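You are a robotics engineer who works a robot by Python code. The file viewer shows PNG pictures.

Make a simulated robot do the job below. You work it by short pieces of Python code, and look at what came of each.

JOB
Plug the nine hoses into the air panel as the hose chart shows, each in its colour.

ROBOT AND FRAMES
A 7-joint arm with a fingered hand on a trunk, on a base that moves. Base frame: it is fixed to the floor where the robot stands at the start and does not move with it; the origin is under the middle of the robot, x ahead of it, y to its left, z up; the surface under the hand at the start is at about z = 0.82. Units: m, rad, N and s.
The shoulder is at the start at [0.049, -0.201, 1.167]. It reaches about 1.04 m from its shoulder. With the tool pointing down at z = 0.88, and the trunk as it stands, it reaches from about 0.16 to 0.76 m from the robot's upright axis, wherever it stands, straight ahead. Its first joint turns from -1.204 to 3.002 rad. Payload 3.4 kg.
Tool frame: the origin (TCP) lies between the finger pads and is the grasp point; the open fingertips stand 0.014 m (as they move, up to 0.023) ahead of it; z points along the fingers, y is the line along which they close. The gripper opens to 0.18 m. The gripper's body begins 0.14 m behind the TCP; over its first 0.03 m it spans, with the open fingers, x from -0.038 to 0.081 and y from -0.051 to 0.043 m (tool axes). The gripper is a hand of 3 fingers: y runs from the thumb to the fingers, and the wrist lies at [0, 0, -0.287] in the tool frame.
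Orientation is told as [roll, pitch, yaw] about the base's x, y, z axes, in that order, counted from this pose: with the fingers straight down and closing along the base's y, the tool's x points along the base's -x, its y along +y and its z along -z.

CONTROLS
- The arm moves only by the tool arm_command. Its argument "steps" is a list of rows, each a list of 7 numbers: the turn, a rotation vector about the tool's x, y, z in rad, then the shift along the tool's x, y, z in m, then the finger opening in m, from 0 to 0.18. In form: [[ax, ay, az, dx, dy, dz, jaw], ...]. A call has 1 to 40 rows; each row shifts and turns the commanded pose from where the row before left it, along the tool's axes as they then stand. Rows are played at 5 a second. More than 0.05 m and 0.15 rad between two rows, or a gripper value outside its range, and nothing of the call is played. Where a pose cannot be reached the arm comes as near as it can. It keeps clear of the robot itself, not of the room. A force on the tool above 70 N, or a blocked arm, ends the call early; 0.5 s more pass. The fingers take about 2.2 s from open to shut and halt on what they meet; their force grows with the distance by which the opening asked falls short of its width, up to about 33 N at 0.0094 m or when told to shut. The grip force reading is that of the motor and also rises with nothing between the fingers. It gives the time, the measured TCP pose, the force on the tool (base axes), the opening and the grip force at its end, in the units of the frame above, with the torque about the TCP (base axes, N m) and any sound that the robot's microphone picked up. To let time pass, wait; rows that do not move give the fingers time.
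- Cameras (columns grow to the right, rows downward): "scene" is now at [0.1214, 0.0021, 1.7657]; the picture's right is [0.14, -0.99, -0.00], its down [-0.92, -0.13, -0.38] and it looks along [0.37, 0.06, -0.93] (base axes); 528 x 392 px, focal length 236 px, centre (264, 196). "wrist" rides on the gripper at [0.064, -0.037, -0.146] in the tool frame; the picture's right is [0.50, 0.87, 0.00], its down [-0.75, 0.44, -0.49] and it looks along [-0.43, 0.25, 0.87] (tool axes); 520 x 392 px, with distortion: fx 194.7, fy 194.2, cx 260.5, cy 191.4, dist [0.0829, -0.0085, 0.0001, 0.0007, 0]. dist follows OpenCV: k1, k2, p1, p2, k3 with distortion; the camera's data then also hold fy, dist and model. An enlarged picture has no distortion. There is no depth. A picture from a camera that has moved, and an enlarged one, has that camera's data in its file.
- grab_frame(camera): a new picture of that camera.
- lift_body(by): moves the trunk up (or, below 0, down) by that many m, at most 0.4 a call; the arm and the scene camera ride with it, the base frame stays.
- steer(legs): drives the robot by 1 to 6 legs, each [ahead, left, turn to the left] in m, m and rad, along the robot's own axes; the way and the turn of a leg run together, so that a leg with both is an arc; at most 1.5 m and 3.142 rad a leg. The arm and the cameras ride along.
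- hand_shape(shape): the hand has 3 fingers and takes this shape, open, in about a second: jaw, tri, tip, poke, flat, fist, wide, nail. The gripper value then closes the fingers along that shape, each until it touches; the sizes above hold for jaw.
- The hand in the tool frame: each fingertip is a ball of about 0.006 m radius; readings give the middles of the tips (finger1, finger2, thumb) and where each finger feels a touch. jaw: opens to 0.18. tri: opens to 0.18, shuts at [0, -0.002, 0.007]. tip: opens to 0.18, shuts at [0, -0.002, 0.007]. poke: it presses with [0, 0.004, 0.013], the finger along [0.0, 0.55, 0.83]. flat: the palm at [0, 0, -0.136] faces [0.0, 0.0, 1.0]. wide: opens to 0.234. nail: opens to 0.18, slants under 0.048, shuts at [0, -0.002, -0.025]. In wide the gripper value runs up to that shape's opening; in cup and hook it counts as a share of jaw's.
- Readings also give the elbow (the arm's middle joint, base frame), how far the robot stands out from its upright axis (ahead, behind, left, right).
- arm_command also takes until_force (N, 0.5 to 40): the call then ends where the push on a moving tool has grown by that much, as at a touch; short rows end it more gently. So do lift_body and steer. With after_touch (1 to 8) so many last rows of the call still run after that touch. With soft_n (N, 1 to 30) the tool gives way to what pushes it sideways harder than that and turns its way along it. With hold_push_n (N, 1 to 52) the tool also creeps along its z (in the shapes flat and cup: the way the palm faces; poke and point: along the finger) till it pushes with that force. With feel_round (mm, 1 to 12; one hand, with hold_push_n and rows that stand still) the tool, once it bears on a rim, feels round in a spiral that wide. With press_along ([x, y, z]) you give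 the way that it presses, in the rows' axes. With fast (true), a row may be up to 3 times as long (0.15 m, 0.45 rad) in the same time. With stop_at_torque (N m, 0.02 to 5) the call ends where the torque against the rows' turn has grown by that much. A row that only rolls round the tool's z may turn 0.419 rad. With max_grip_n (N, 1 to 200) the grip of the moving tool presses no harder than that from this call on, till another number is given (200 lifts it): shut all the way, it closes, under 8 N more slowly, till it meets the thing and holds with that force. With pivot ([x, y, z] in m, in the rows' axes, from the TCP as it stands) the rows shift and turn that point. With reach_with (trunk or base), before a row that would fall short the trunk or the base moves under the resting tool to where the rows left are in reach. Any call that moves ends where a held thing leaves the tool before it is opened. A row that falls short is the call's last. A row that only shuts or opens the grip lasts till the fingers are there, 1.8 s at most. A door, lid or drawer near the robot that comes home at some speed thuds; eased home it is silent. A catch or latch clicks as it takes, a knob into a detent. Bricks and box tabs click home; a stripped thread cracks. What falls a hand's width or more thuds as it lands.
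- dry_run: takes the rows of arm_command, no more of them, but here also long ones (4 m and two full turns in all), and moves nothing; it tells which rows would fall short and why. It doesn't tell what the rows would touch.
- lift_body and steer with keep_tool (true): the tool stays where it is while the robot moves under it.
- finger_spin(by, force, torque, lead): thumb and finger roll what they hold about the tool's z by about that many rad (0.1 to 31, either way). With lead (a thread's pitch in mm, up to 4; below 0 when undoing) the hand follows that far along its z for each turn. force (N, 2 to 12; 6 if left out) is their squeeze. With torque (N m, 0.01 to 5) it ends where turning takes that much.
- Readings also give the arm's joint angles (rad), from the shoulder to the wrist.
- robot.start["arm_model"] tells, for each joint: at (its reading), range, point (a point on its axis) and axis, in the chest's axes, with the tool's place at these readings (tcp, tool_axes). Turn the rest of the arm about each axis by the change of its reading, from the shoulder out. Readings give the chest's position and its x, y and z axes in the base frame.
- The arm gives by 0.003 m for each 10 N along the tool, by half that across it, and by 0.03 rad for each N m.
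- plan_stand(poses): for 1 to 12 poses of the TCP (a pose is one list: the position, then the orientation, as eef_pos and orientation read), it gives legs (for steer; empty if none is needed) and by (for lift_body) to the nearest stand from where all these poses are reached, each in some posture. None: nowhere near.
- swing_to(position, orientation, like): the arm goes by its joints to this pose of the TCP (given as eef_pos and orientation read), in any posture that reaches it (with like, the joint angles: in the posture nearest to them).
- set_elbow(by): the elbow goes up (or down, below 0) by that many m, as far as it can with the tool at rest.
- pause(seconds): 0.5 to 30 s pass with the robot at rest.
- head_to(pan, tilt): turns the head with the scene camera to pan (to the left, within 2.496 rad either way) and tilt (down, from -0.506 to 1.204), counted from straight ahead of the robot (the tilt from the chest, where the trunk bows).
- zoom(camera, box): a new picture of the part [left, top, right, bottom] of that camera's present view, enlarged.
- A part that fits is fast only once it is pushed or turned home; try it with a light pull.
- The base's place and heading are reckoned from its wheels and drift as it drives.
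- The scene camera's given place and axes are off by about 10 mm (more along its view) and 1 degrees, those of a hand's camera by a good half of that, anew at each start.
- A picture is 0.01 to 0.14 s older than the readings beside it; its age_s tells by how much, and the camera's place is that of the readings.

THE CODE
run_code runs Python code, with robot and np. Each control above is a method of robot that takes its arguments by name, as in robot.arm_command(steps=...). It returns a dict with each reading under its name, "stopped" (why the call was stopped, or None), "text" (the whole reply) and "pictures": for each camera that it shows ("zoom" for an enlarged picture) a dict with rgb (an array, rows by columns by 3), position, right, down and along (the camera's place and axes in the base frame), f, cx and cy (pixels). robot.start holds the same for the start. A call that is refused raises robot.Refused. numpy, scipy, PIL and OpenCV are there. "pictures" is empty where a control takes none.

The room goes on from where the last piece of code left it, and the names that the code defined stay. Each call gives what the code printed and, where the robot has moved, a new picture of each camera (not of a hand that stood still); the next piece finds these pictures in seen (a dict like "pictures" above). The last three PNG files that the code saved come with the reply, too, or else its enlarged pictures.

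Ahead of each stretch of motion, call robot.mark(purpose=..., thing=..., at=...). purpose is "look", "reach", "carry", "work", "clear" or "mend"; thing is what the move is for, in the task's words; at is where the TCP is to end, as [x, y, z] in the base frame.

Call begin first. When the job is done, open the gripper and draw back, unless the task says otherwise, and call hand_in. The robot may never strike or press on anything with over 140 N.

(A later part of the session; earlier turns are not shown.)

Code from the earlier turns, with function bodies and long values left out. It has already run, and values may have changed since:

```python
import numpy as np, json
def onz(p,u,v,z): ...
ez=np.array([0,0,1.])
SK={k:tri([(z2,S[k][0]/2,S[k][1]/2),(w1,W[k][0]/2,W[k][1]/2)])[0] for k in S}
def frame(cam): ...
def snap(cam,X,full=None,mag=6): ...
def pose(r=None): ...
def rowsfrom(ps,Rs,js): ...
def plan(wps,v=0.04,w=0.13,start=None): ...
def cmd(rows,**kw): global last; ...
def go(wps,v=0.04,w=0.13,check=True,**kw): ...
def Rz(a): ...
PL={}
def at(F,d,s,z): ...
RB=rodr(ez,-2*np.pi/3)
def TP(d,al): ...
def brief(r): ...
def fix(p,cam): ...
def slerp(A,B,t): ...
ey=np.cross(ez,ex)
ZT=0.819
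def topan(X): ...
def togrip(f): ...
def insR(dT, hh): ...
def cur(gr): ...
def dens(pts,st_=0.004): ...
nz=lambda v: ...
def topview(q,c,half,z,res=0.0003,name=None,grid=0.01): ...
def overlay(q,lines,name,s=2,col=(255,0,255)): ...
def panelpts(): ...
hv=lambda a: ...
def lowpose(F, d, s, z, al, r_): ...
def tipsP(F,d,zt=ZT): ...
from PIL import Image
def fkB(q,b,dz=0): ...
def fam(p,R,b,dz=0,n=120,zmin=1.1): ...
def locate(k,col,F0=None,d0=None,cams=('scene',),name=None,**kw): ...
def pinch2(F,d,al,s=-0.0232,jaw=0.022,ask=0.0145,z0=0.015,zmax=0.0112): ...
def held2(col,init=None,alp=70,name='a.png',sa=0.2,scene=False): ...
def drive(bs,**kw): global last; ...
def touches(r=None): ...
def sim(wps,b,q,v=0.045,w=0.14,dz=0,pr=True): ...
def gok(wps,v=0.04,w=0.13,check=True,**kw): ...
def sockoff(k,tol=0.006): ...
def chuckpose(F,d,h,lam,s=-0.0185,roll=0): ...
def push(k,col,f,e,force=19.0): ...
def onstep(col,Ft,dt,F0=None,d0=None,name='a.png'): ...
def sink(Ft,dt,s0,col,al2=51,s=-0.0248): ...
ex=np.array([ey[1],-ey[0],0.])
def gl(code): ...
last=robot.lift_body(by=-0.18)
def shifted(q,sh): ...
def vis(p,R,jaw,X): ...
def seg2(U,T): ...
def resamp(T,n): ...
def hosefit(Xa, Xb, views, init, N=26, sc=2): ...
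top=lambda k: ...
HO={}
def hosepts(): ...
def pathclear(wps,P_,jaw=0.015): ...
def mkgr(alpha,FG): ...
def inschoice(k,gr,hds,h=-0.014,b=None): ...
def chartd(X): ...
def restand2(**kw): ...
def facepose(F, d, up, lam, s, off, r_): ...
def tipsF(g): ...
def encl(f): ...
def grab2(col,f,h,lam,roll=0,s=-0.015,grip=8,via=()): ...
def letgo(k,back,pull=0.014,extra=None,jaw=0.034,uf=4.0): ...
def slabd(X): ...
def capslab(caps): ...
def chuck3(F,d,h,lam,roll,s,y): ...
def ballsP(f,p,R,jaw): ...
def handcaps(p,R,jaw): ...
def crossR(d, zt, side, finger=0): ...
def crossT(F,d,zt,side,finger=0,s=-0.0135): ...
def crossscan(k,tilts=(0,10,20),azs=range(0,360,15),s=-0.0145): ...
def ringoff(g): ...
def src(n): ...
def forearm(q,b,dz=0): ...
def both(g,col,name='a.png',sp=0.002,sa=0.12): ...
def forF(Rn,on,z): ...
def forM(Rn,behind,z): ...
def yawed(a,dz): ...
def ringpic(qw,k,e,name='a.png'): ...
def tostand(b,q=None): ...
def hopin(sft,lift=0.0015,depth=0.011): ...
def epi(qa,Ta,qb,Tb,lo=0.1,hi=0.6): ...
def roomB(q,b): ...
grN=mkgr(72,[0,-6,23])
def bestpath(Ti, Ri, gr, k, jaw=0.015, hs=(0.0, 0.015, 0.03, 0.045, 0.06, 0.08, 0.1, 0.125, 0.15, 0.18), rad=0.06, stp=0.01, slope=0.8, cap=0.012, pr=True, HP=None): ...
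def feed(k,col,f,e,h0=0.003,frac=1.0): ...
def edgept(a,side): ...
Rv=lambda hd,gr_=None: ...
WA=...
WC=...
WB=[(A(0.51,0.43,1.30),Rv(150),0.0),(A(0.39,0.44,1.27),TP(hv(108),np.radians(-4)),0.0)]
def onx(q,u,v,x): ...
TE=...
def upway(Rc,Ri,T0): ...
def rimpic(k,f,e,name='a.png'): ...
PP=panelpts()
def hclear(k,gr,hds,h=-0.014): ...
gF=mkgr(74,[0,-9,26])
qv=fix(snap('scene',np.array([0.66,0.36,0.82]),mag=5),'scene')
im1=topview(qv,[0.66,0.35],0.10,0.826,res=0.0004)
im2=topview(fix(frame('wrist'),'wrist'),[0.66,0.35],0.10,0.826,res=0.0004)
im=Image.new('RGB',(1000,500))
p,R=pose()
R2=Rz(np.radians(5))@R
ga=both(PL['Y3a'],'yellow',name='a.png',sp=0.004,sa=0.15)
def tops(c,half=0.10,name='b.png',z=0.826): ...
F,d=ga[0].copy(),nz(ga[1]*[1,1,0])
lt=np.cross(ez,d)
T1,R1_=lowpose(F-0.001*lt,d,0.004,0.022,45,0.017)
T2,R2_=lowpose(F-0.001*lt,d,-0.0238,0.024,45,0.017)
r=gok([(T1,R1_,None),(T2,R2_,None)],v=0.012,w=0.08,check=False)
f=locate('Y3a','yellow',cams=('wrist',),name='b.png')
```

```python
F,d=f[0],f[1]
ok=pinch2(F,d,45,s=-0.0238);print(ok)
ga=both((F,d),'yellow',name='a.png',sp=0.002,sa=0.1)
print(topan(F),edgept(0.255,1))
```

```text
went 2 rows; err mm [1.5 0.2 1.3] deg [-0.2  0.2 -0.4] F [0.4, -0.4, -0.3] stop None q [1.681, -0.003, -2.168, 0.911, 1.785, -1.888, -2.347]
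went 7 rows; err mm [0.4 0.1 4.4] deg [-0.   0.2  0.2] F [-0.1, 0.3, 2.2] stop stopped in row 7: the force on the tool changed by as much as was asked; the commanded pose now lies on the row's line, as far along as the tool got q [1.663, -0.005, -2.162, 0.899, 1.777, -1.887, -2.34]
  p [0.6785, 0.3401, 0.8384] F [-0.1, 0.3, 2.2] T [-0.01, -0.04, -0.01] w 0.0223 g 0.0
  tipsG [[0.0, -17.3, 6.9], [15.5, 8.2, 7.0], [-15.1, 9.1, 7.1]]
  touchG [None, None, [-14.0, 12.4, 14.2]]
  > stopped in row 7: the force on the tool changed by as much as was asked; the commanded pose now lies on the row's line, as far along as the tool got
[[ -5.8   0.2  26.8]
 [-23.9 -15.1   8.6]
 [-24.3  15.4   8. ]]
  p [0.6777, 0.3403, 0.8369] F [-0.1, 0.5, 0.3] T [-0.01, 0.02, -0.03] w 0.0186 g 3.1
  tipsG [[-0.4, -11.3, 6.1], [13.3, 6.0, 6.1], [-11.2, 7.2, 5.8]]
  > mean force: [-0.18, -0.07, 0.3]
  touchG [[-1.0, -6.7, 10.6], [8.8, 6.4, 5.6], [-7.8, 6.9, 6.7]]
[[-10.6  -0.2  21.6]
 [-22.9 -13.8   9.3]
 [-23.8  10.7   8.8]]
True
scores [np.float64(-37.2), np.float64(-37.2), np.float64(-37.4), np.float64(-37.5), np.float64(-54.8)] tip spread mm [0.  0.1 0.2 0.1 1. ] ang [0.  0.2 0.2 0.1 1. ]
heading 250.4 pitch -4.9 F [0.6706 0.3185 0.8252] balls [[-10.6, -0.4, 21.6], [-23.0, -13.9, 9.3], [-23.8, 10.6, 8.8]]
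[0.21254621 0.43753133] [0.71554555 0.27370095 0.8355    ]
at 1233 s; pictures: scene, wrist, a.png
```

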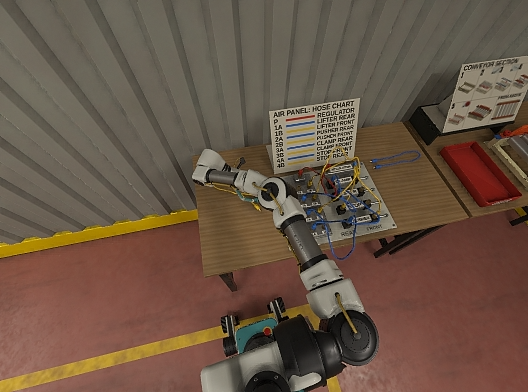

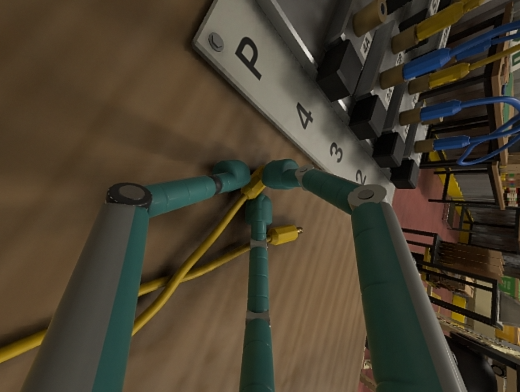

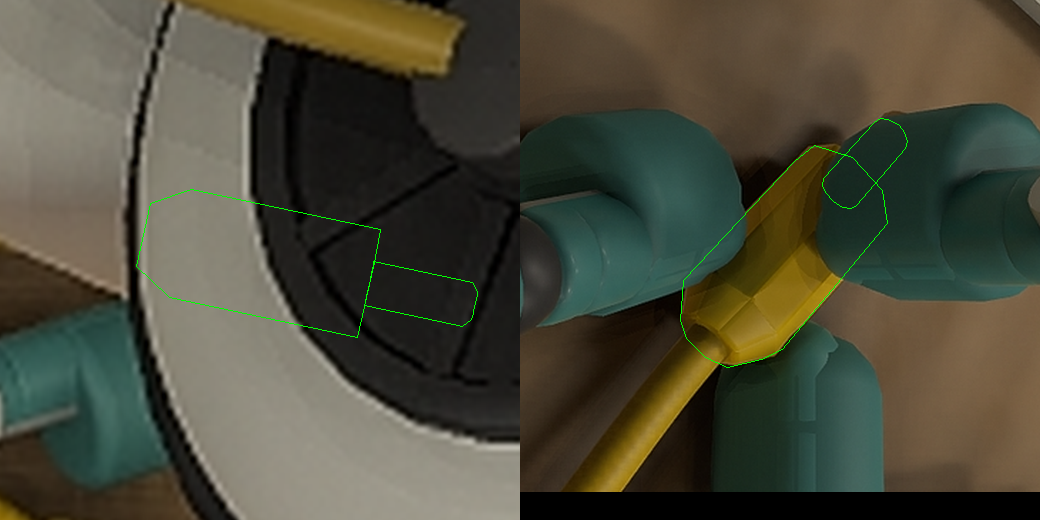

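```python
def tostep2(F,d,a,side,on=0.0145,al2=51,over=0.010,da=-0.03):
    p,R=pose();t=tipsP(F,d)*0.001;m=t[1:].mean(0);mT=(np.array(last['fingertips'][1])+last['fingertips'][2])/2
    dt=-side*ey;Ft=edgept(a,side)+on*dt;R2=TP(dt,np.radians(al2));lt=np.cross(ez,dt)
    T=at(Ft,dt,m[0],ZT+0.0175)+m[1]*lt-R2@mT
    W=[(p+[0,0,0.013]+0.003*d,R,None),(T+[0,0,0.010]-0.014*dt+da*ex,slerp(R,R2,0.7),None),(T+[0,0,0.009]+over*dt+0.4*da*ex,R2,None),(T+[0,0,0.007]+0.003*dt+0.003*ex,R2,None),(T+[0,0,0.004],R2,None,0.008)]
    print('panel clear',min(pathclear(W,PP)))
    robot.mark(purpose='carry',thing='hose plug onto the plate edge, to grip it all round',at=T.tolist())
    r=gok(W,v=0.014,w=0.08);brief(r)
    if touches()<2: raise RuntimeError('lost')
    return Ft,dt,m[0]
Ft,dt,s0=tostep2(F,d,0.25,1)
g=onstep('yellow',Ft,dt,F0=Ft+[0,0,0.004])
tops([0.70,0.31])
```

```text
panel clear 24
went 9 rows; err mm [ 0.  -0.5  0.7] deg [ 0.  -0.4  0.1] F [-0.4, -0.8, -0.5] stop None q [1.784, 0.143, -2.264, 1.312, 1.552, -1.789, -2.489]
  p [0.7095, 0.2822, 0.85] F [-0.4, -0.8, -0.5] T [0.0, -0.01, 0.04] w 0.0182 g 3.7
  tipsG [[-0.1, -11.0, 4.6], [11.8, 6.9, 6.1], [-12.1, 7.2, 6.8]]
  touchG [[-0.3, -7.2, 10.0], [7.4, 6.9, 5.8], [-7.3, 7.2, 7.4]]
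scores [19.5, 19.5, 19.2] ang [0.  0.3 0.1] F [0.7115 0.2594 0.8422] d [ 0.07 -0.99  0.11] moved [0.  0.5 2.7]
plug along, left, up mm [ 2.2 -1.6  3.5] yaw 0.4 pitch 6.3
at 1235 s; pictures: scene, wrist, a.png, b.png
```

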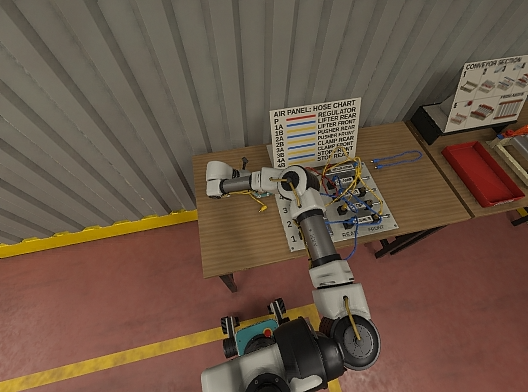

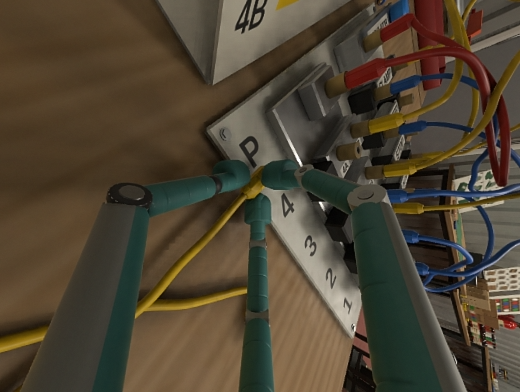

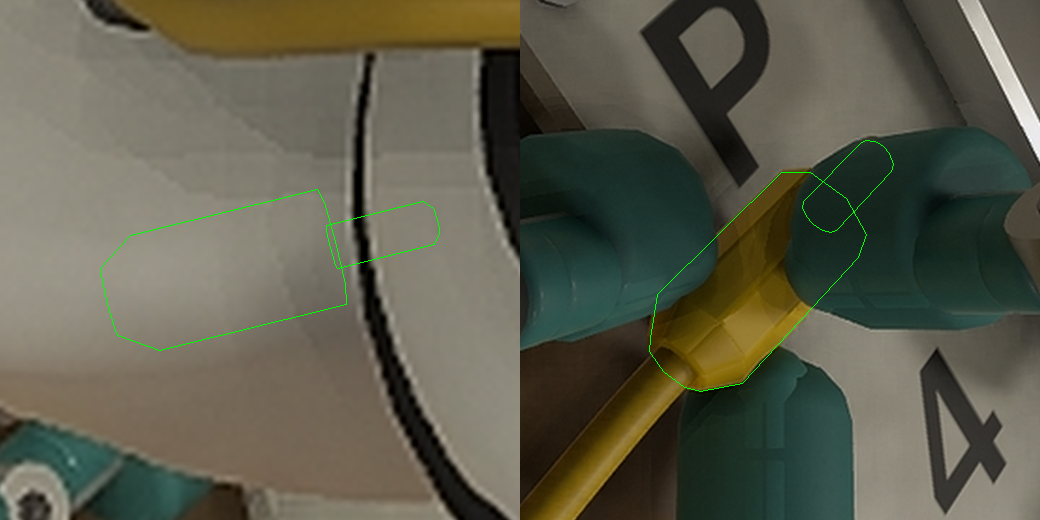

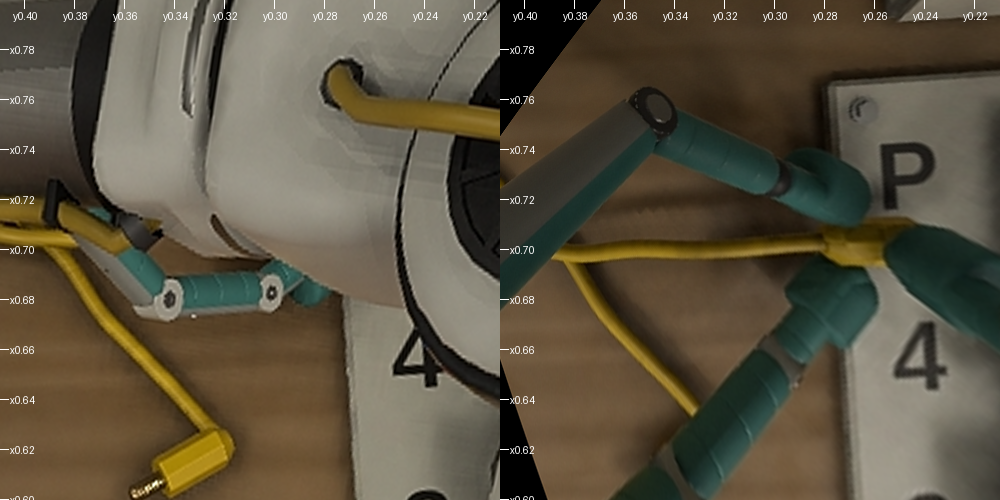

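```python
g=sink(Ft,dt,s0,'yellow',s=-0.0243);print('encl',encl(g))
tops([0.68,0.33])
```

```text
along error mm 0.6
went 5 rows; err mm [-1.3 -0.1  5.4] deg [ 0.  -0.1 -0.1] F [-0.2, 1.3, 2.8] stop stopped in row 5: the force on the tool changed by as much as was asked; the commanded pose now lies on the row's line, as far along as the tool got q [1.777, 0.131, -2.285, 1.306, 1.557, -1.768, -2.478]
  p [0.7082, 0.2828, 0.8399] F [-0.2, 1.3, 2.8] T [-0.02, 0.02, -0.02] w 0.0233 g 0.0
  tipsG [[-0.2, -15.0, 5.5], [14.2, 8.3, 6.4], [-14.8, 8.5, 7.2]]
  touchG [[-0.8, -10.4, 10.4], [15.8, 4.5, 14.4], None]
  > stopped in row 5: the force on the tool changed by as much as was asked; the commanded pose now lies on the row's line, as far along as the tool got
scores [25.9, 25.7, 25.7] ang [0.  0.  0.2] F [0.7102 0.2584 0.8346] d [ 0.03 -1.    0.01] moved [-0.8 -0.5 -0.9]
plug along, left, up mm [-0.1 -0.5 -0.3] yaw -1.7 pitch 0.4
[[-10.2  -0.9  29.1]
 [-23.7 -15.7  10.4]
 [-24.1  13.2   9.7]]
encl 6.0
at 1238 s; pictures: scene, wrist, a.png, b.png
```

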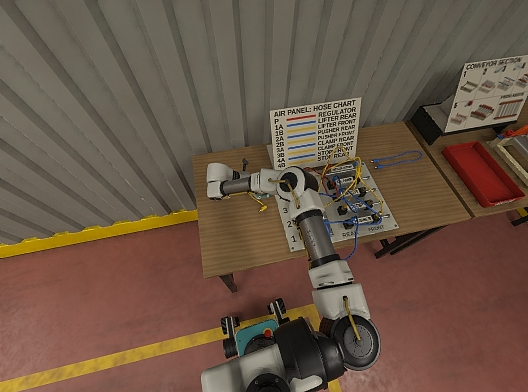

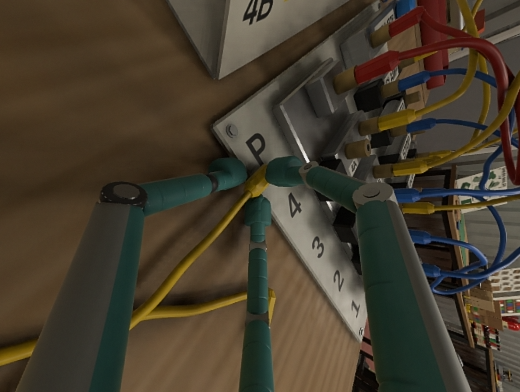

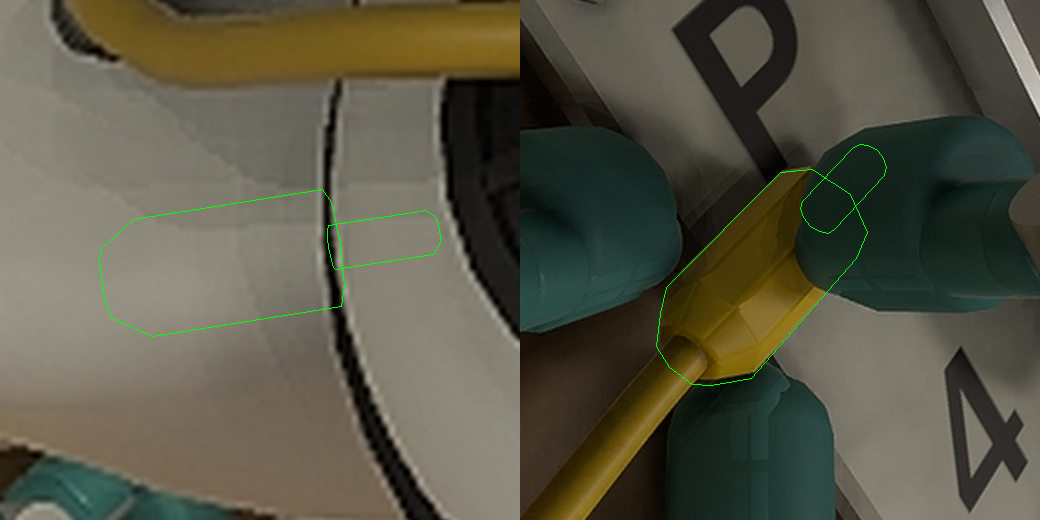

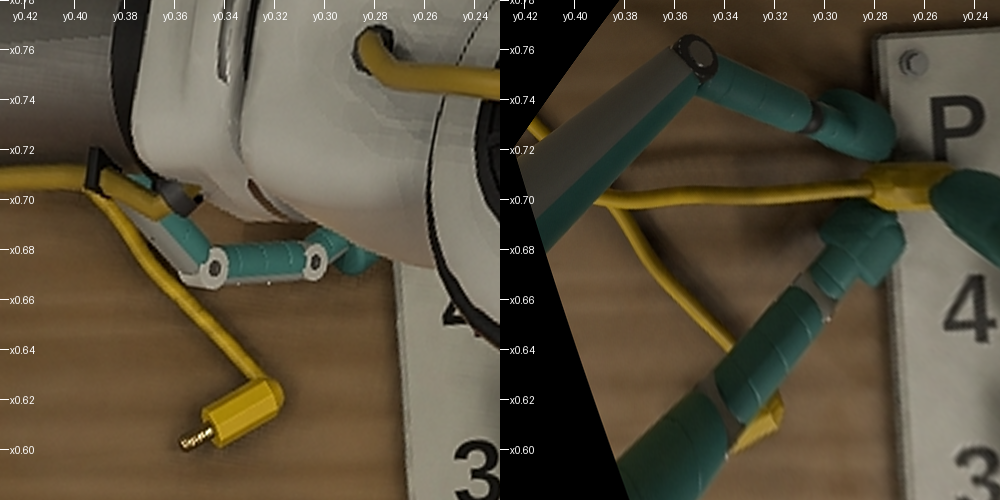

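```python
print([(w_[0],np.degrees(np.arctan2(*(w_[1]@RB.T)[[1,0],1])).round()) for w_ in WA+WB+WC]);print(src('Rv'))
k='LF';qc=np.array(last['joint angles']);bc=np.array(last['robot x, y, heading'])
q1=sim(WA+WB,bc,qc)
for b2 in ([-0.23,0.1,0.0],[-0.18,0.06,0.0],[-0.15,0.05,0.0]):
    b2=np.array(b2);p2,R2,_=fkB(q1,b2);print(b2,p2.round(3))
    Ri=insR(gF[1],hv(125+180));Ti=SK[k]+[0,0,0.009]-Ri@(gF[0]+0.0145*gF[1])
    Wc=[(np.array([0.24,-0.10,1.20]),Rv(100),None),(np.array([0.34,-0.22,1.09]),Rv(95),None)]
    Wd=[(np.array([0.47,-0.215,1.03]),slerp(Rv(95),Ri,0.4),None),(Ti+[-0.03,-0.04,0.05],Ri,None),(Ti,Ri,None),(Ti-[0,0,0.03],Ri,None)]
    q2=sim(Wc,b2,q1);q3=sim(Wd,b2,q2);print(forearm(q3,b2),roomB(q3,b2))
    pc,Rc=chuckpose(np.array([0.41,-0.29,0.70]),-ez,hv(180),28)
    q4=sim([(Ti+[-0.02,-0.03,0.08],Ri,None),(np.array([0.45,-0.25,1.0]),slerp(Ri,Rc,0.5),None),(np.array([0.33,-0.28,0.88]),Rc,None),(pc-[0.06,0,-0.03],Rc,None),(pc,Rc,None)],b2,q3);print(roomB(q4,b2))
    Ri1=insR(grN[1],hv(150+180));Ti1=SK['1B']+[0,0,-0.014]-Ri1@(grN[0]+0.0145*grN[1]);print(fam(Ti1,Ri1,b2).round(2))
```

```text
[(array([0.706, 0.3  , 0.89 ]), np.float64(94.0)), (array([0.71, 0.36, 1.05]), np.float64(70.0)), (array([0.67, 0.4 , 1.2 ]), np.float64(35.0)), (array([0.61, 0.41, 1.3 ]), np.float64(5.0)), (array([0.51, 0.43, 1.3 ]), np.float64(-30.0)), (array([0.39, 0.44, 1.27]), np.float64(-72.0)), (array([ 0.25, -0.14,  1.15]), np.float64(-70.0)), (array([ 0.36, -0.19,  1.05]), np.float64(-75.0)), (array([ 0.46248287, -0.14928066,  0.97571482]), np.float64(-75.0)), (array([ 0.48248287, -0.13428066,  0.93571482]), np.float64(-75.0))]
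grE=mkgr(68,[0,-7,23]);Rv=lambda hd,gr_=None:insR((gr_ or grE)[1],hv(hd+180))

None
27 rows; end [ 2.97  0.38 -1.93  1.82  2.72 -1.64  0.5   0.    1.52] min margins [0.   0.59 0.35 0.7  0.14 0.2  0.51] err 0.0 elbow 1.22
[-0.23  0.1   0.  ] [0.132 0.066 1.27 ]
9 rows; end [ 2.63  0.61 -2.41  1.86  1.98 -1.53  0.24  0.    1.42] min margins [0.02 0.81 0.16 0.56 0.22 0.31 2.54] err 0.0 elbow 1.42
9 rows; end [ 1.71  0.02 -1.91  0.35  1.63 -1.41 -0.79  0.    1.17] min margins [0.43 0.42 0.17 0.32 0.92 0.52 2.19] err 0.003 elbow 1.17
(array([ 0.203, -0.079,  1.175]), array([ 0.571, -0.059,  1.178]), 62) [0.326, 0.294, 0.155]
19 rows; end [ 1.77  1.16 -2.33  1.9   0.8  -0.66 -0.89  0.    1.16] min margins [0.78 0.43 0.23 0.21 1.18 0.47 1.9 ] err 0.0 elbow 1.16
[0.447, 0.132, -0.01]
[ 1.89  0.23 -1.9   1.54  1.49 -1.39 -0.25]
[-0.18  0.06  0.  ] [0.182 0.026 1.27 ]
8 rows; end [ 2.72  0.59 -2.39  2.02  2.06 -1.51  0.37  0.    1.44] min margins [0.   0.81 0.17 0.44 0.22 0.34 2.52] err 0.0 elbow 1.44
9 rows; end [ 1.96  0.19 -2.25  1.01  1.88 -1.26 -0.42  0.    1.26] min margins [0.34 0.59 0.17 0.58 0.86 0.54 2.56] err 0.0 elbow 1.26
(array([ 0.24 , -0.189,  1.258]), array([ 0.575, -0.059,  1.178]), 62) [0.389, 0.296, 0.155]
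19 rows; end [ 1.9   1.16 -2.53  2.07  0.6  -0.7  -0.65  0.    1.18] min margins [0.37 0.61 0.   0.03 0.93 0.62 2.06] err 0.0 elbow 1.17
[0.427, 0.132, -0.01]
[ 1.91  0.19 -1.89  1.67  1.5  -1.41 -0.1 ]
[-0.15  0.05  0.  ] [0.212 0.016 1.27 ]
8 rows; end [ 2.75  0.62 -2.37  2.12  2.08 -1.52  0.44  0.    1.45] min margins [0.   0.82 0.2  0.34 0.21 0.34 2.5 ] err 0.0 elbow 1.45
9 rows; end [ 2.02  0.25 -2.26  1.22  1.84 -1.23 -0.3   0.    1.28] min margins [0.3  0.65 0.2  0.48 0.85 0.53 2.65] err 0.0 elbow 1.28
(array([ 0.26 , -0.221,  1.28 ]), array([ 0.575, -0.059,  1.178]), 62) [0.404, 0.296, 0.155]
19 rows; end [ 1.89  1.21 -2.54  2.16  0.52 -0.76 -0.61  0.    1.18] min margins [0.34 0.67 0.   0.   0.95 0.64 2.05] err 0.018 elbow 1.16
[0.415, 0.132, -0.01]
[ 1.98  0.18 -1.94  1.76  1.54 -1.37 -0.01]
at 1238 s; pictures: none, as the robot has not moved
```

```python
p,R=pose();b2=np.array([-0.19,0.06,0.0])
r=cmd(rowsfrom([p,p-[0,0,0.001]],[R]*2,[0,0.0]),max_grip_n=6);brief(r)
robot.mark(purpose='carry',thing='yellow hose plug to LIFTER FRONT',at=(SK['LF']+[0,0,0.025]).tolist())
r=gok([(p+[0,0.002,0.02],R,0.0),(p+[-0.002,0.018,0.055],R,0.0)],v=0.02,check=False,max_grip_n=7);brief(r)
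f=held2('yellow',alp=66);gr=togrip(f)
```

```text
p [0.7079, 0.2834, 0.8395] F [-1.3, 3.6, 2.8] T [-0.02, 0.03, -0.07] w 0.0172 g 5.7
  tipsG [[0.1, -15.9, 7.0], [11.7, 6.2, 7.4], [-11.7, 6.4, 6.4]]
  touchG [[0.2, -12.8, 10.7], [10.6, 4.0, 11.6], [-7.6, 5.0, 4.8]]
went 3 rows; err mm [-0.1 -2.3 -1.2] deg [-0.   0.2 -0.1] F [0.2, 0.1, -0.1] stop None q [1.883, 0.14, -2.227, 1.363, 1.6, -1.85, -2.487]
  p [0.7061, 0.2985, 0.8937] F [0.2, 0.1, -0.1] T [0.01, 0.02, 0.01] w 0.0168 g 7.0
  tipsG [[-0.1, -13.9, 6.9], [11.7, 6.2, 7.4], [-10.8, 6.0, 6.1]]
  touchG [[-0.2, -10.6, 8.9], [6.7, 5.5, 6.3], [-6.3, 3.9, 5.5]]
scores [23.7, 23.7, 23.7, 21.0] ang [0.  0.1 0.1 0.8] k 0.978 | tilt 81.5 G: F [-1.8 -9.6 26. ] alpha 59.5 side -0.7 ball dist [13.5 13.8  9.8] ball s [-14.3 -24.2 -24.9]
at 1240 s; pictures: scene, wrist, a.png
```

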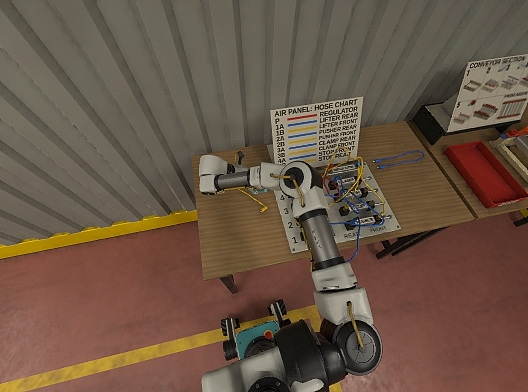

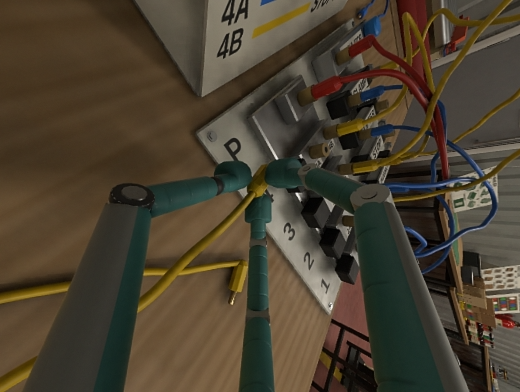

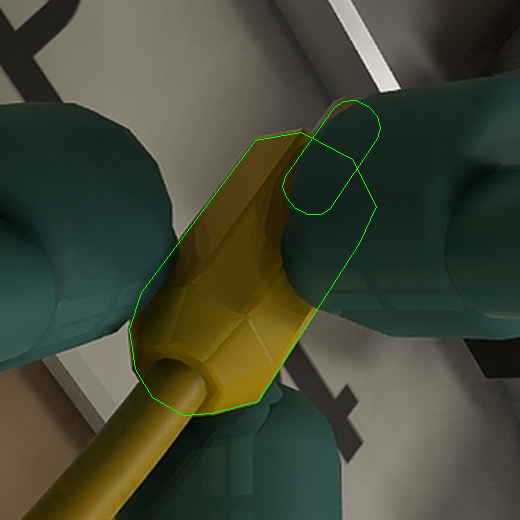

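```python
r=gok(WA[1:]+WB,v=0.045,w=0.14,check=False);print(r['gripper_width'],touches())
if r['gripper_width']>0.005 and touches()>=2:
    drive([b2.tolist()])
    r=gok(Wc,v=0.042,w=0.13,check=False);print(r['gripper_width'],touches())
f=held2('yellow',init=cur(gr));gr=togrip(f)
Image.fromarray(frame('scene')['rgb']).resize((1056,784),Image.BICUBIC).save('b.png')
```

```text
went 26 rows; err mm [-1.5 -1.4 -0.8] deg [-0.3  0.1 -0.1] F [-0.5, 0.6, -0.4] stop None q [2.716, 0.471, -1.616, 1.854, 2.569, -1.778, 0.74]
0.0165 3
base [-0.193, 0.0566, 0.012] None tcp [0.1717, 0.0287, 1.2696] g 6.9 0.0164
went 9 rows; err mm [-1.7 -0.5 -1.5] deg [ 0.  -0.2 -0. ] F [-0.2, 0.5, -0.6] stop None q [2.48, 0.754, -2.08, 2.018, 1.915, -1.759, 0.468]
0.0164 3
scores [27.2, 27.1, 27.0, 26.9] ang [0.  0.2 0.1 0. ] k 0.968 | tilt 17.5 G: F [-5.2 -7.2 25.5] alpha 64.3 side -16.9 ball dist [12.7 10.5 12.6] ball s [-17.  -24.5 -20.5]
at 1254 s; pictures: scene, wrist, a.png, b.png
```

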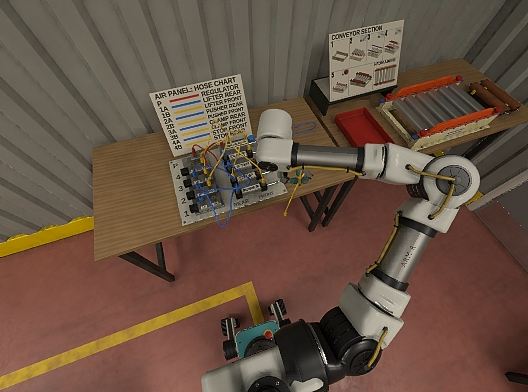

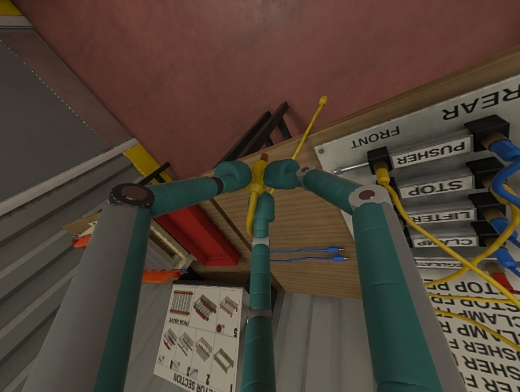

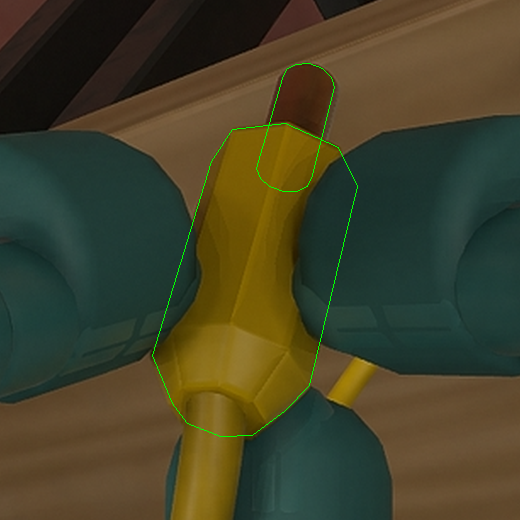

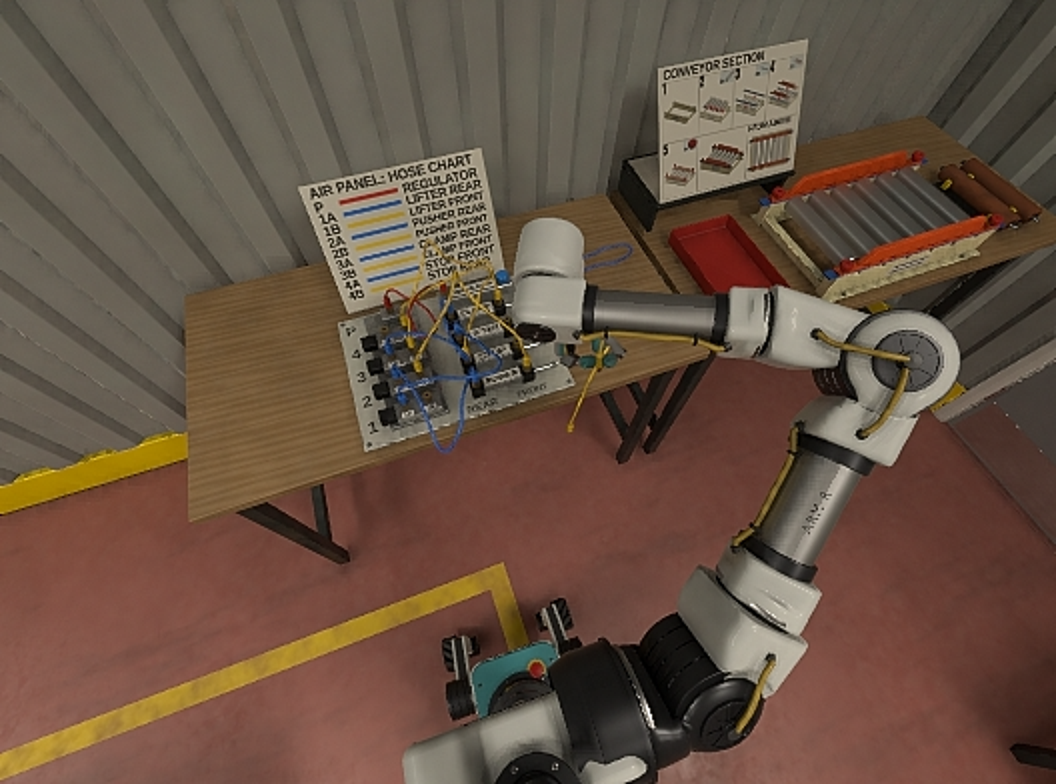

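```python
sh=restand2(cams=('scene','wrist'))
k='LF';hd=130;gm=(0.5*(gr[0]+mkgr(68,[0,-8,26])[0]),nz(gr[1]+mkgr(68,[0,-8,26])[1]))
Ri=insR(gm[1],hv(hd+180));Ti=SK[k]+[0,0,0.011]-Ri@(gm[0]+0.0145*gm[1]);p,R=pose()
W=[(np.array([0.46,-0.22,1.02]),slerp(R,Ri,0.45),None),(Ti+[-0.03,-0.04,0.035],Ri,None),(Ti,Ri,None)]
c1,c2=pathclear(W,hosepts()),pathclear(W,PP);print(c1,min(c2))
if min(c1)>3:
    r=gok(W,v=0.032,w=0.1)
    f=held2('yellow',init=cur(gr));gr=togrip(f);e=sockoff(k,0.008)
    print('tip off',((f[0]+0.0142*f[1]-SK[k]-e)*1000).round(1))
    ringpic(fix(frame('wrist'),'wrist'),k,e,'b.png')
```

```text
scene 4A [-2.1 -4.2] 0.83 | scene 1B [-2.  -4.9] 0.79 | scene LF [-1.2 -4.3] 0.8 | 
rms mm 0.053 max 0.38 cal [[ 1.8 -4.3  5.7  6.5  3.7  3.4]
 [ 0.5  1.2  2.5 -3.9  9.7 -6.6]] sd wrist [0.3 0.3 0.6 0.5 0.5 0.7] stands [[  5.3 -11.2 -14. ]
 [  5.   -8.5  -9.5]
 [  4.4  -8.2  -9.7]
 [  4.6  -8.2  -9.7]
 [  5.4  -9.3 -11.5]
 [  0.6 -11.1 -13. ]
 [ -2.8  -8.1  -9.1]
 [ -1.1  -9.1  -6.5]
 [  1.5 -10.3  -8.2]
 [ -0.7  -8.5 -12.6]
 [ -2.9  -6.3  -8.1]
 [ -0.7  -0.    0.6]
 [ -0.9  -3.9  -3.7]
 [ -0.6  -4.6  -3.6]
 [  0.3  -3.5  -2.4]
 [ -0.4  -2.5  -2.1]
 [  1.3  -3.    1.3]
 [  0.5  -3.5   0.5]
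 [ -1.   -3.7  -1.3]
 [  1.3  -3.9   0.7]
 [  1.7  -5.7  -0.6]
 [  1.6  -2.1   5.7]
 [  0.2  -0.6  -0.8]
 [ -1.5   0.   -1. ]
 [  0.9   5.2   1.8]] sd sock [0.93 0.86 0.52]
panel shift mm [-1.7 -4.7] deg 0.16 3
[143, 134, 125, 118, 111, 104, 97, 89, 81, 75, 68, 60, 53, 47, 41, 35, 29, 23, 20, 19, 17, 14, 10, 6] 26
went 11 rows; err mm [3.  0.1 1.5] deg [-0.2  0.2  0.3] F [-1.0, -0.1, 0.4] stop None q [1.984, 0.414, -2.091, 1.391, 1.471, -1.216, -0.176]
scores [28.8, 28.6, 28.6, 12.6] ang [0.  0.1 0.1 0.2] k 0.974 | tilt 1.5 G: F [-4.1 -7.5 26.7] alpha 65.6 side -7.3 ball dist [12.9 12.  10. ] ball s [-18.5 -25.5 -22.3]

socket offset mm [-0.4  0.7  0. ] ['LF', 'SF'] [1 1]
tip off [ 2.9 -1.4 11.7]
at 1262 s; pictures: scene, wrist, a.png, b.png
```

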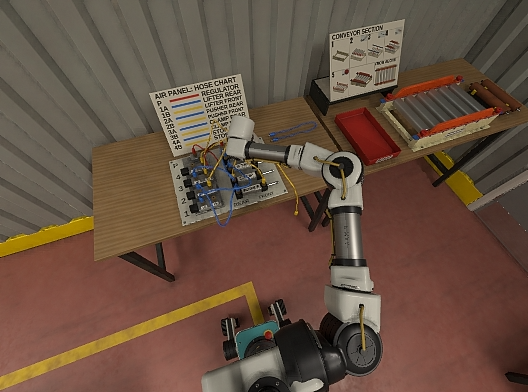

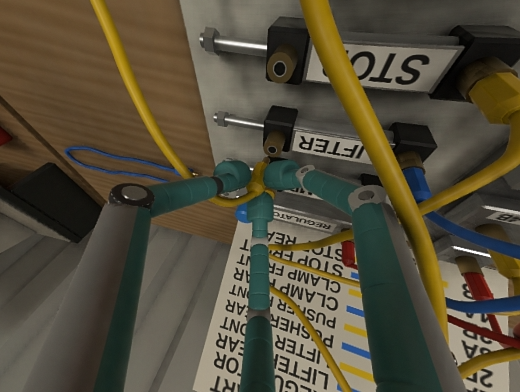

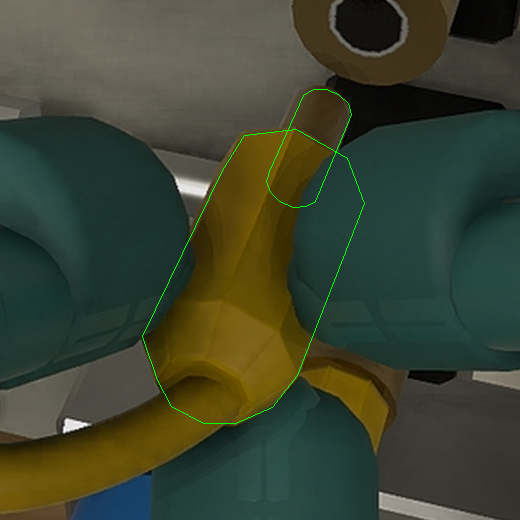

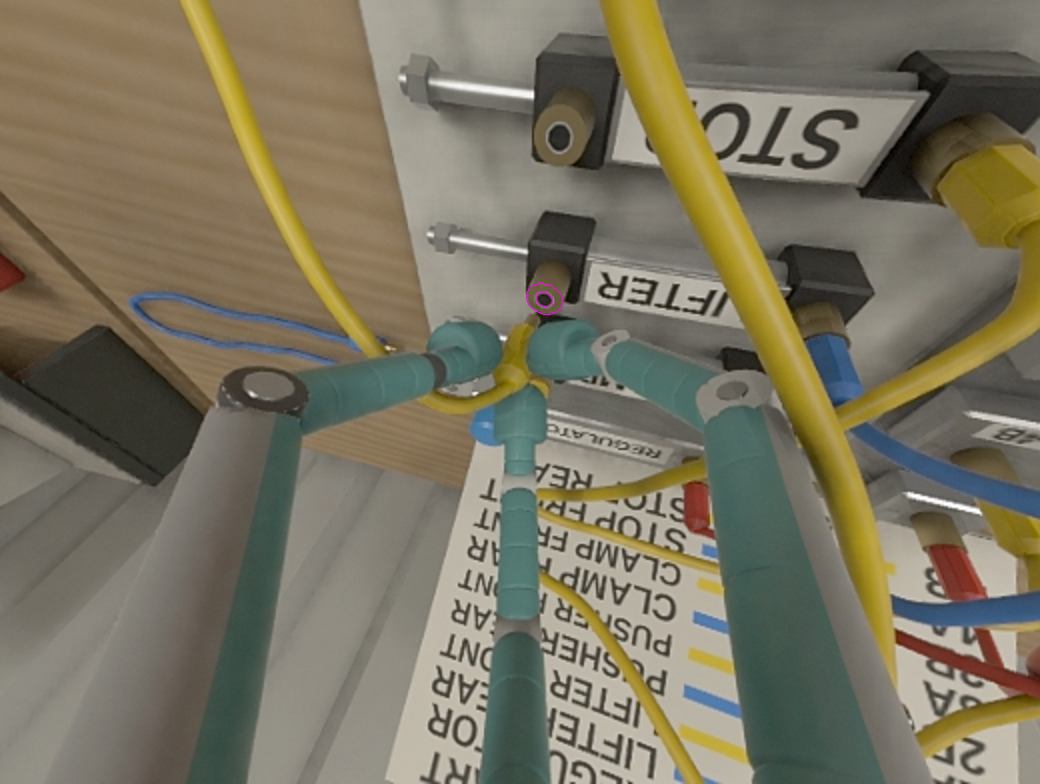

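```python
f,off=feed(k,'yellow',f,e);gr=togrip(f)
if off[2]<-0.004 and np.linalg.norm(off[:2])<0.003:
    robot.mark(purpose='work',thing='yellow plug into LIFTER FRONT',at=(pose()[0]-[0,0,0.009]).tolist())
    ok=push(k,'yellow',f,e);print(ok)
    f=held2('yellow',init=cur(gr),sa=0.1,scene=True);print('tip off',((f[0]+0.0142*f[1]-SK[k]-e)*1000).round(1))
else: qr,tz=rimpic(k,f,e,'b.png')
```

```text
went 1 rows; err mm [0.5 0.2 0.2] deg [-0.2 -0.1 -0.1] F [0.0, -0.5, -0.8] stop None q [1.972, 0.396, -2.096, 1.379, 1.473, -1.232, -0.178]
scores [27.7, 27.5, 27.3, 27.3] ang [0.  0.  0.  0.1] k 0.973 | tilt 0.4 G: F [-4.2 -6.4 26.5] alpha 65.4 side -7.6 ball dist [13.9 11.9  9.6] ball s [-17.9 -24.9 -21.7]
tip off [ 0.8 -0.5  4.1]
went 6 rows; err mm [-1.2  0.7  3.8] deg [-0.1 -0.1  0. ] F [1.0, -0.4, -2.6] stop stopped in row 6: the force on the tool changed by as much as was asked; the commanded pose now lies on the row's line, as far along as the tool got q [1.958, 0.398, -2.094, 1.384, 1.459, -1.227, -0.166]
  p [0.6146, -0.1218, 0.9164] F [1.0, -0.4, -2.6] T [0.03, 0.02, -0.03] w 0.0157 g 7.0
  tipsG [[1.2, -10.4, 6.3], [10.8, 4.3, 6.0], [-11.1, 6.4, 7.1]]
  touchG [[-0.9, -6.8, 6.6], [6.4, 3.6, 4.4], [-7.3, 3.9, 6.3]]
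  > stopped in row 6: the force on the tool changed by as much as was asked; the commanded pose now lies on the row's line, as far along as the tool got
scores [23.3, 23.2, 23.2, 23.1] ang [0.  0.  0.1 0.1] k 0.975 | tilt 1.1 G: F [-3.9 -6.8 27.9] alpha 65.8 side -6.3 ball dist [12.5 12.  10.4] ball s [-18.7 -26.  -23.4]
tip off mm [-0.4  1.  -7.6]
went 10 rows; err mm [-0.6 -0.5  8.2] deg [0.3 0.3 0.1] F [-0.6, -0.6, 10.3] stop None q [1.934, 0.394, -2.096, 1.377, 1.436, -1.213, -0.155]
  p [0.6144, -0.1225, 0.9056] F [-0.6, -0.6, 10.3] T [0.01, 0.02, -0.03] w 0.0168 g 7.4
  tipsG [[1.7, -9.5, 5.1], [10.4, 5.6, 6.4], [-11.1, 6.4, 7.1]]
  touchG [[-0.1, -7.7, 7.4], [6.4, 4.6, 3.8], [-9.3, 4.0, 5.7]]
  > heard: snap
went down mm 10.8 of 8.0
True
scores [17.5, 17.4, 17.3, 16.9] ang [0.  0.  0.1 0.2] k 0.975 | tilt 1.7 G: F [-3.  -6.2 23.4] alpha 63.9 side -7.1 ball dist [11.4 11.2 11.3] ball s [-15.5 -22.  -19.1]
tip off [ -1.4   1.5 -14. ]
at 1268 s; pictures: scene, wrist, b.png, a.png
```

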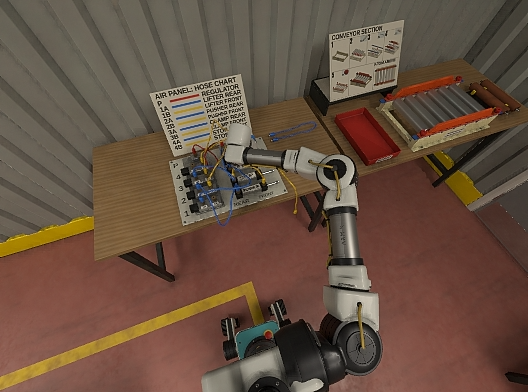

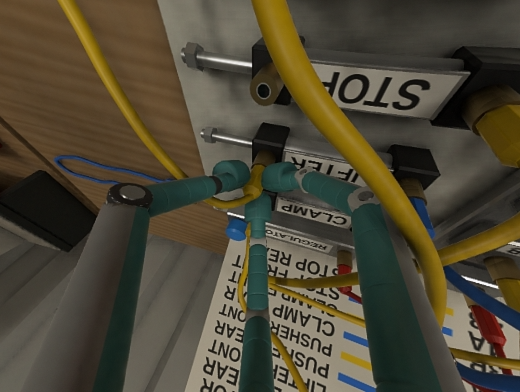

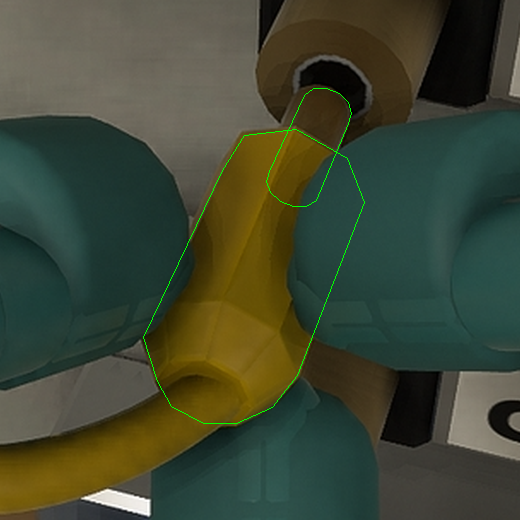

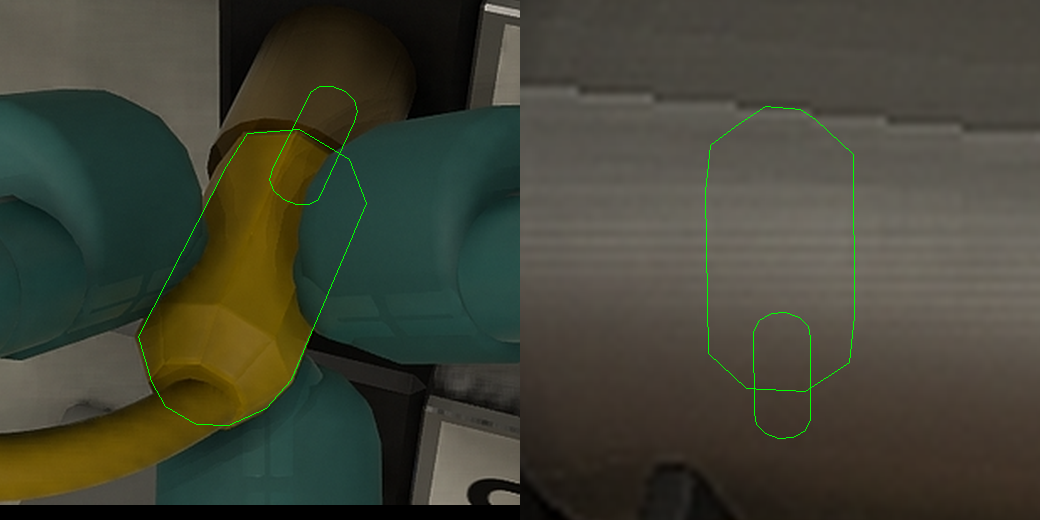

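```python
qs0=fix(robot.zoom(camera='scene',box=[255,155,335,225])['pictures']['zoom'],'scene');Image.fromarray(qs0['rgb']).resize((1056,int(1056*qs0['rgb'].shape[0]/qs0['rgb'].shape[1])),Image.BICUBIC).save('a.png')
overlay(fix(frame('wrist'),'wrist'),[dens(X_,0.005) for a_,X_ in HO.items() if a_ in('2B','3B','4B')],'b.png')
print(qs0['rgb'].shape)
p,R=pose();back=np.array([-0.012,-0.02,0])
print(pathclear([(p+0.35*back+[0,0,0.028],R,None),(p+back+[0,0,0.064],R,None),(np.array([0.52,-0.21,1.02]),R,None)],hosepts(),0.028))
```

```text
(392, 528, 3)
[1, 3, 5, 8, 10, 11, 14, 21, 29, 38, 47, 56, 66]
at 1268 s; pictures: a.png, b.png
```

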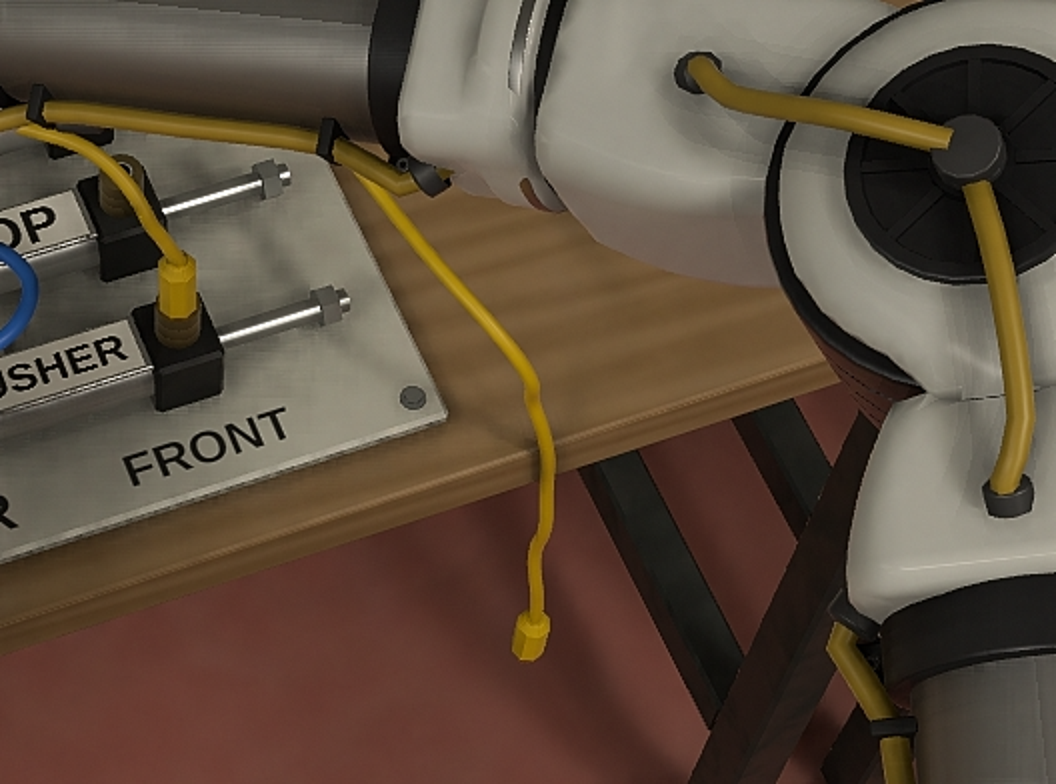

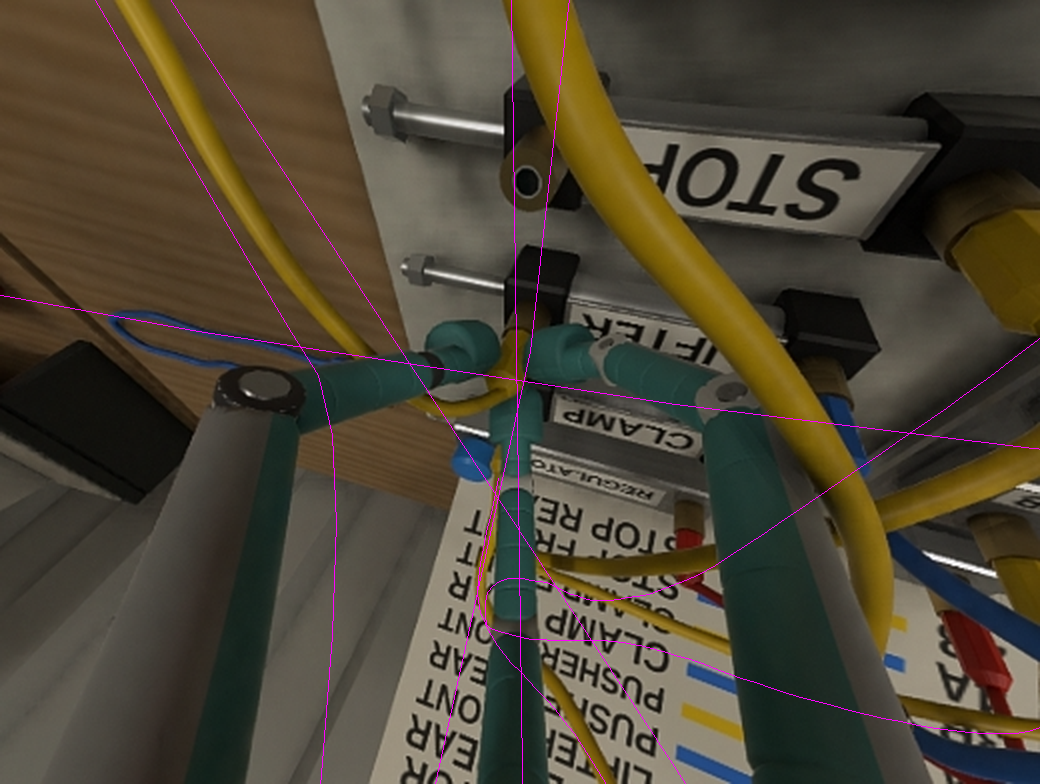

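```python
for z in (0.78,0.75,0.72,0.69,0.66): print(z,onz(qs0,530/2,635/2,z).round(3))
print(onz(qs0,546/2,455/2,0.823).round(3))
X0=np.array([0.385,-0.28,0.70]);Rg=chuckpose(X0,-ez,hv(170),28)[1]
ext=[(np.array([0.51,-0.21,1.02]),slerp(R,Rg,0.25),0.035),(np.array([0.38,-0.245,0.98]),slerp(R,Rg,0.65),0.04),(np.array([0.315,-0.255,0.87]),Rg,0.042),(np.array([0.305,-0.255,0.77]),Rg,0.042)]
W=[(p+0.35*back+[0,0,0.034],R,0.03),(p+back+[0,0,0.07],R,0.03)]+ext
print(min(pathclear(W,hosepts(),0.035)[8:]),min(pathclear(W,TE,0.04)))
print(robot.dry_run(steps=plan(W,0.04,0.13))['text'])
```

```text
0.78 [ 0.347 -0.248  0.78 ]
0.75 [ 0.36  -0.257  0.75 ]
0.72 [ 0.372 -0.266  0.72 ]
0.69 [ 0.385 -0.274  0.69 ]
0.66 [ 0.397 -0.283  0.66 ]
[ 0.405 -0.271  0.823]
33 51
every row is in reach
fingertips at the last pose, as now bent (base frame): [[0.3, -0.254, 0.754], [0.315, -0.248, 0.76], [0.313, -0.269, 0.76]]
at 1268 s; pictures: scene, wrist
```

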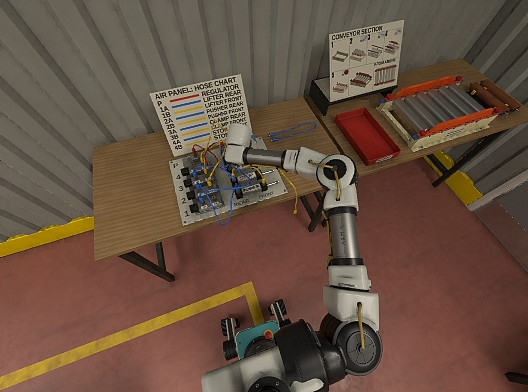

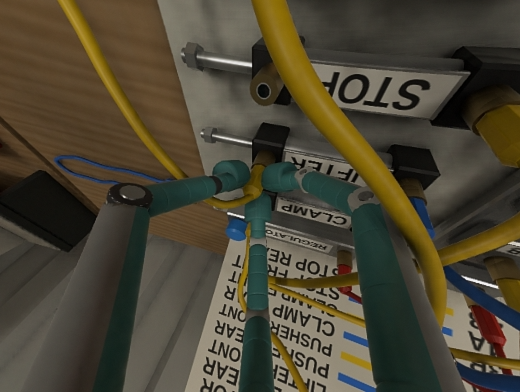

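```python
r=letgo(k,back,pull=0.012,jaw=0.028);PP=panelpts()
if not r['stopped']:
    robot.mark(purpose='reach',thing='yellow hose plug, hanging',at=[0.38,-0.275,0.71])
    r=go(ext,v=0.045,w=0.13)
    qs=fix(robot.zoom(camera='scene',box=[250,155,330,225])['pictures']['zoom'],'scene');Image.fromarray(qs['rgb']).resize((1056,784),Image.BICUBIC).save('a.png')
    qw=fix(frame('wrist'),'wrist');Image.fromarray(qw['rgb']).resize((1040,784),Image.BICUBIC).save('b.png')
```

```text
pull: F [0.9, 0.4, -5.8] rose mm 1.5 ['mean force: [0.09, 0.38, -3.86]']
went 3 rows; err mm [0.3 0.7 1.4] deg [0.3 0.3 0.1] F [-0.1, -0.2, 0.4] stop None q [2.018, 0.459, -2.053, 1.436, 1.478, -1.293, -0.204]
heard []
went 12 rows; err mm [-0.1  1.5  1.3] deg [-0.  -0.2 -0.4] F [0.0, -0.9, 0.2] stop None q [0.077, 0.855, -0.323, 2.424, 0.435, -1.63, -1.157]
at 1281 s; pictures: scene, wrist, a.png, b.png
```

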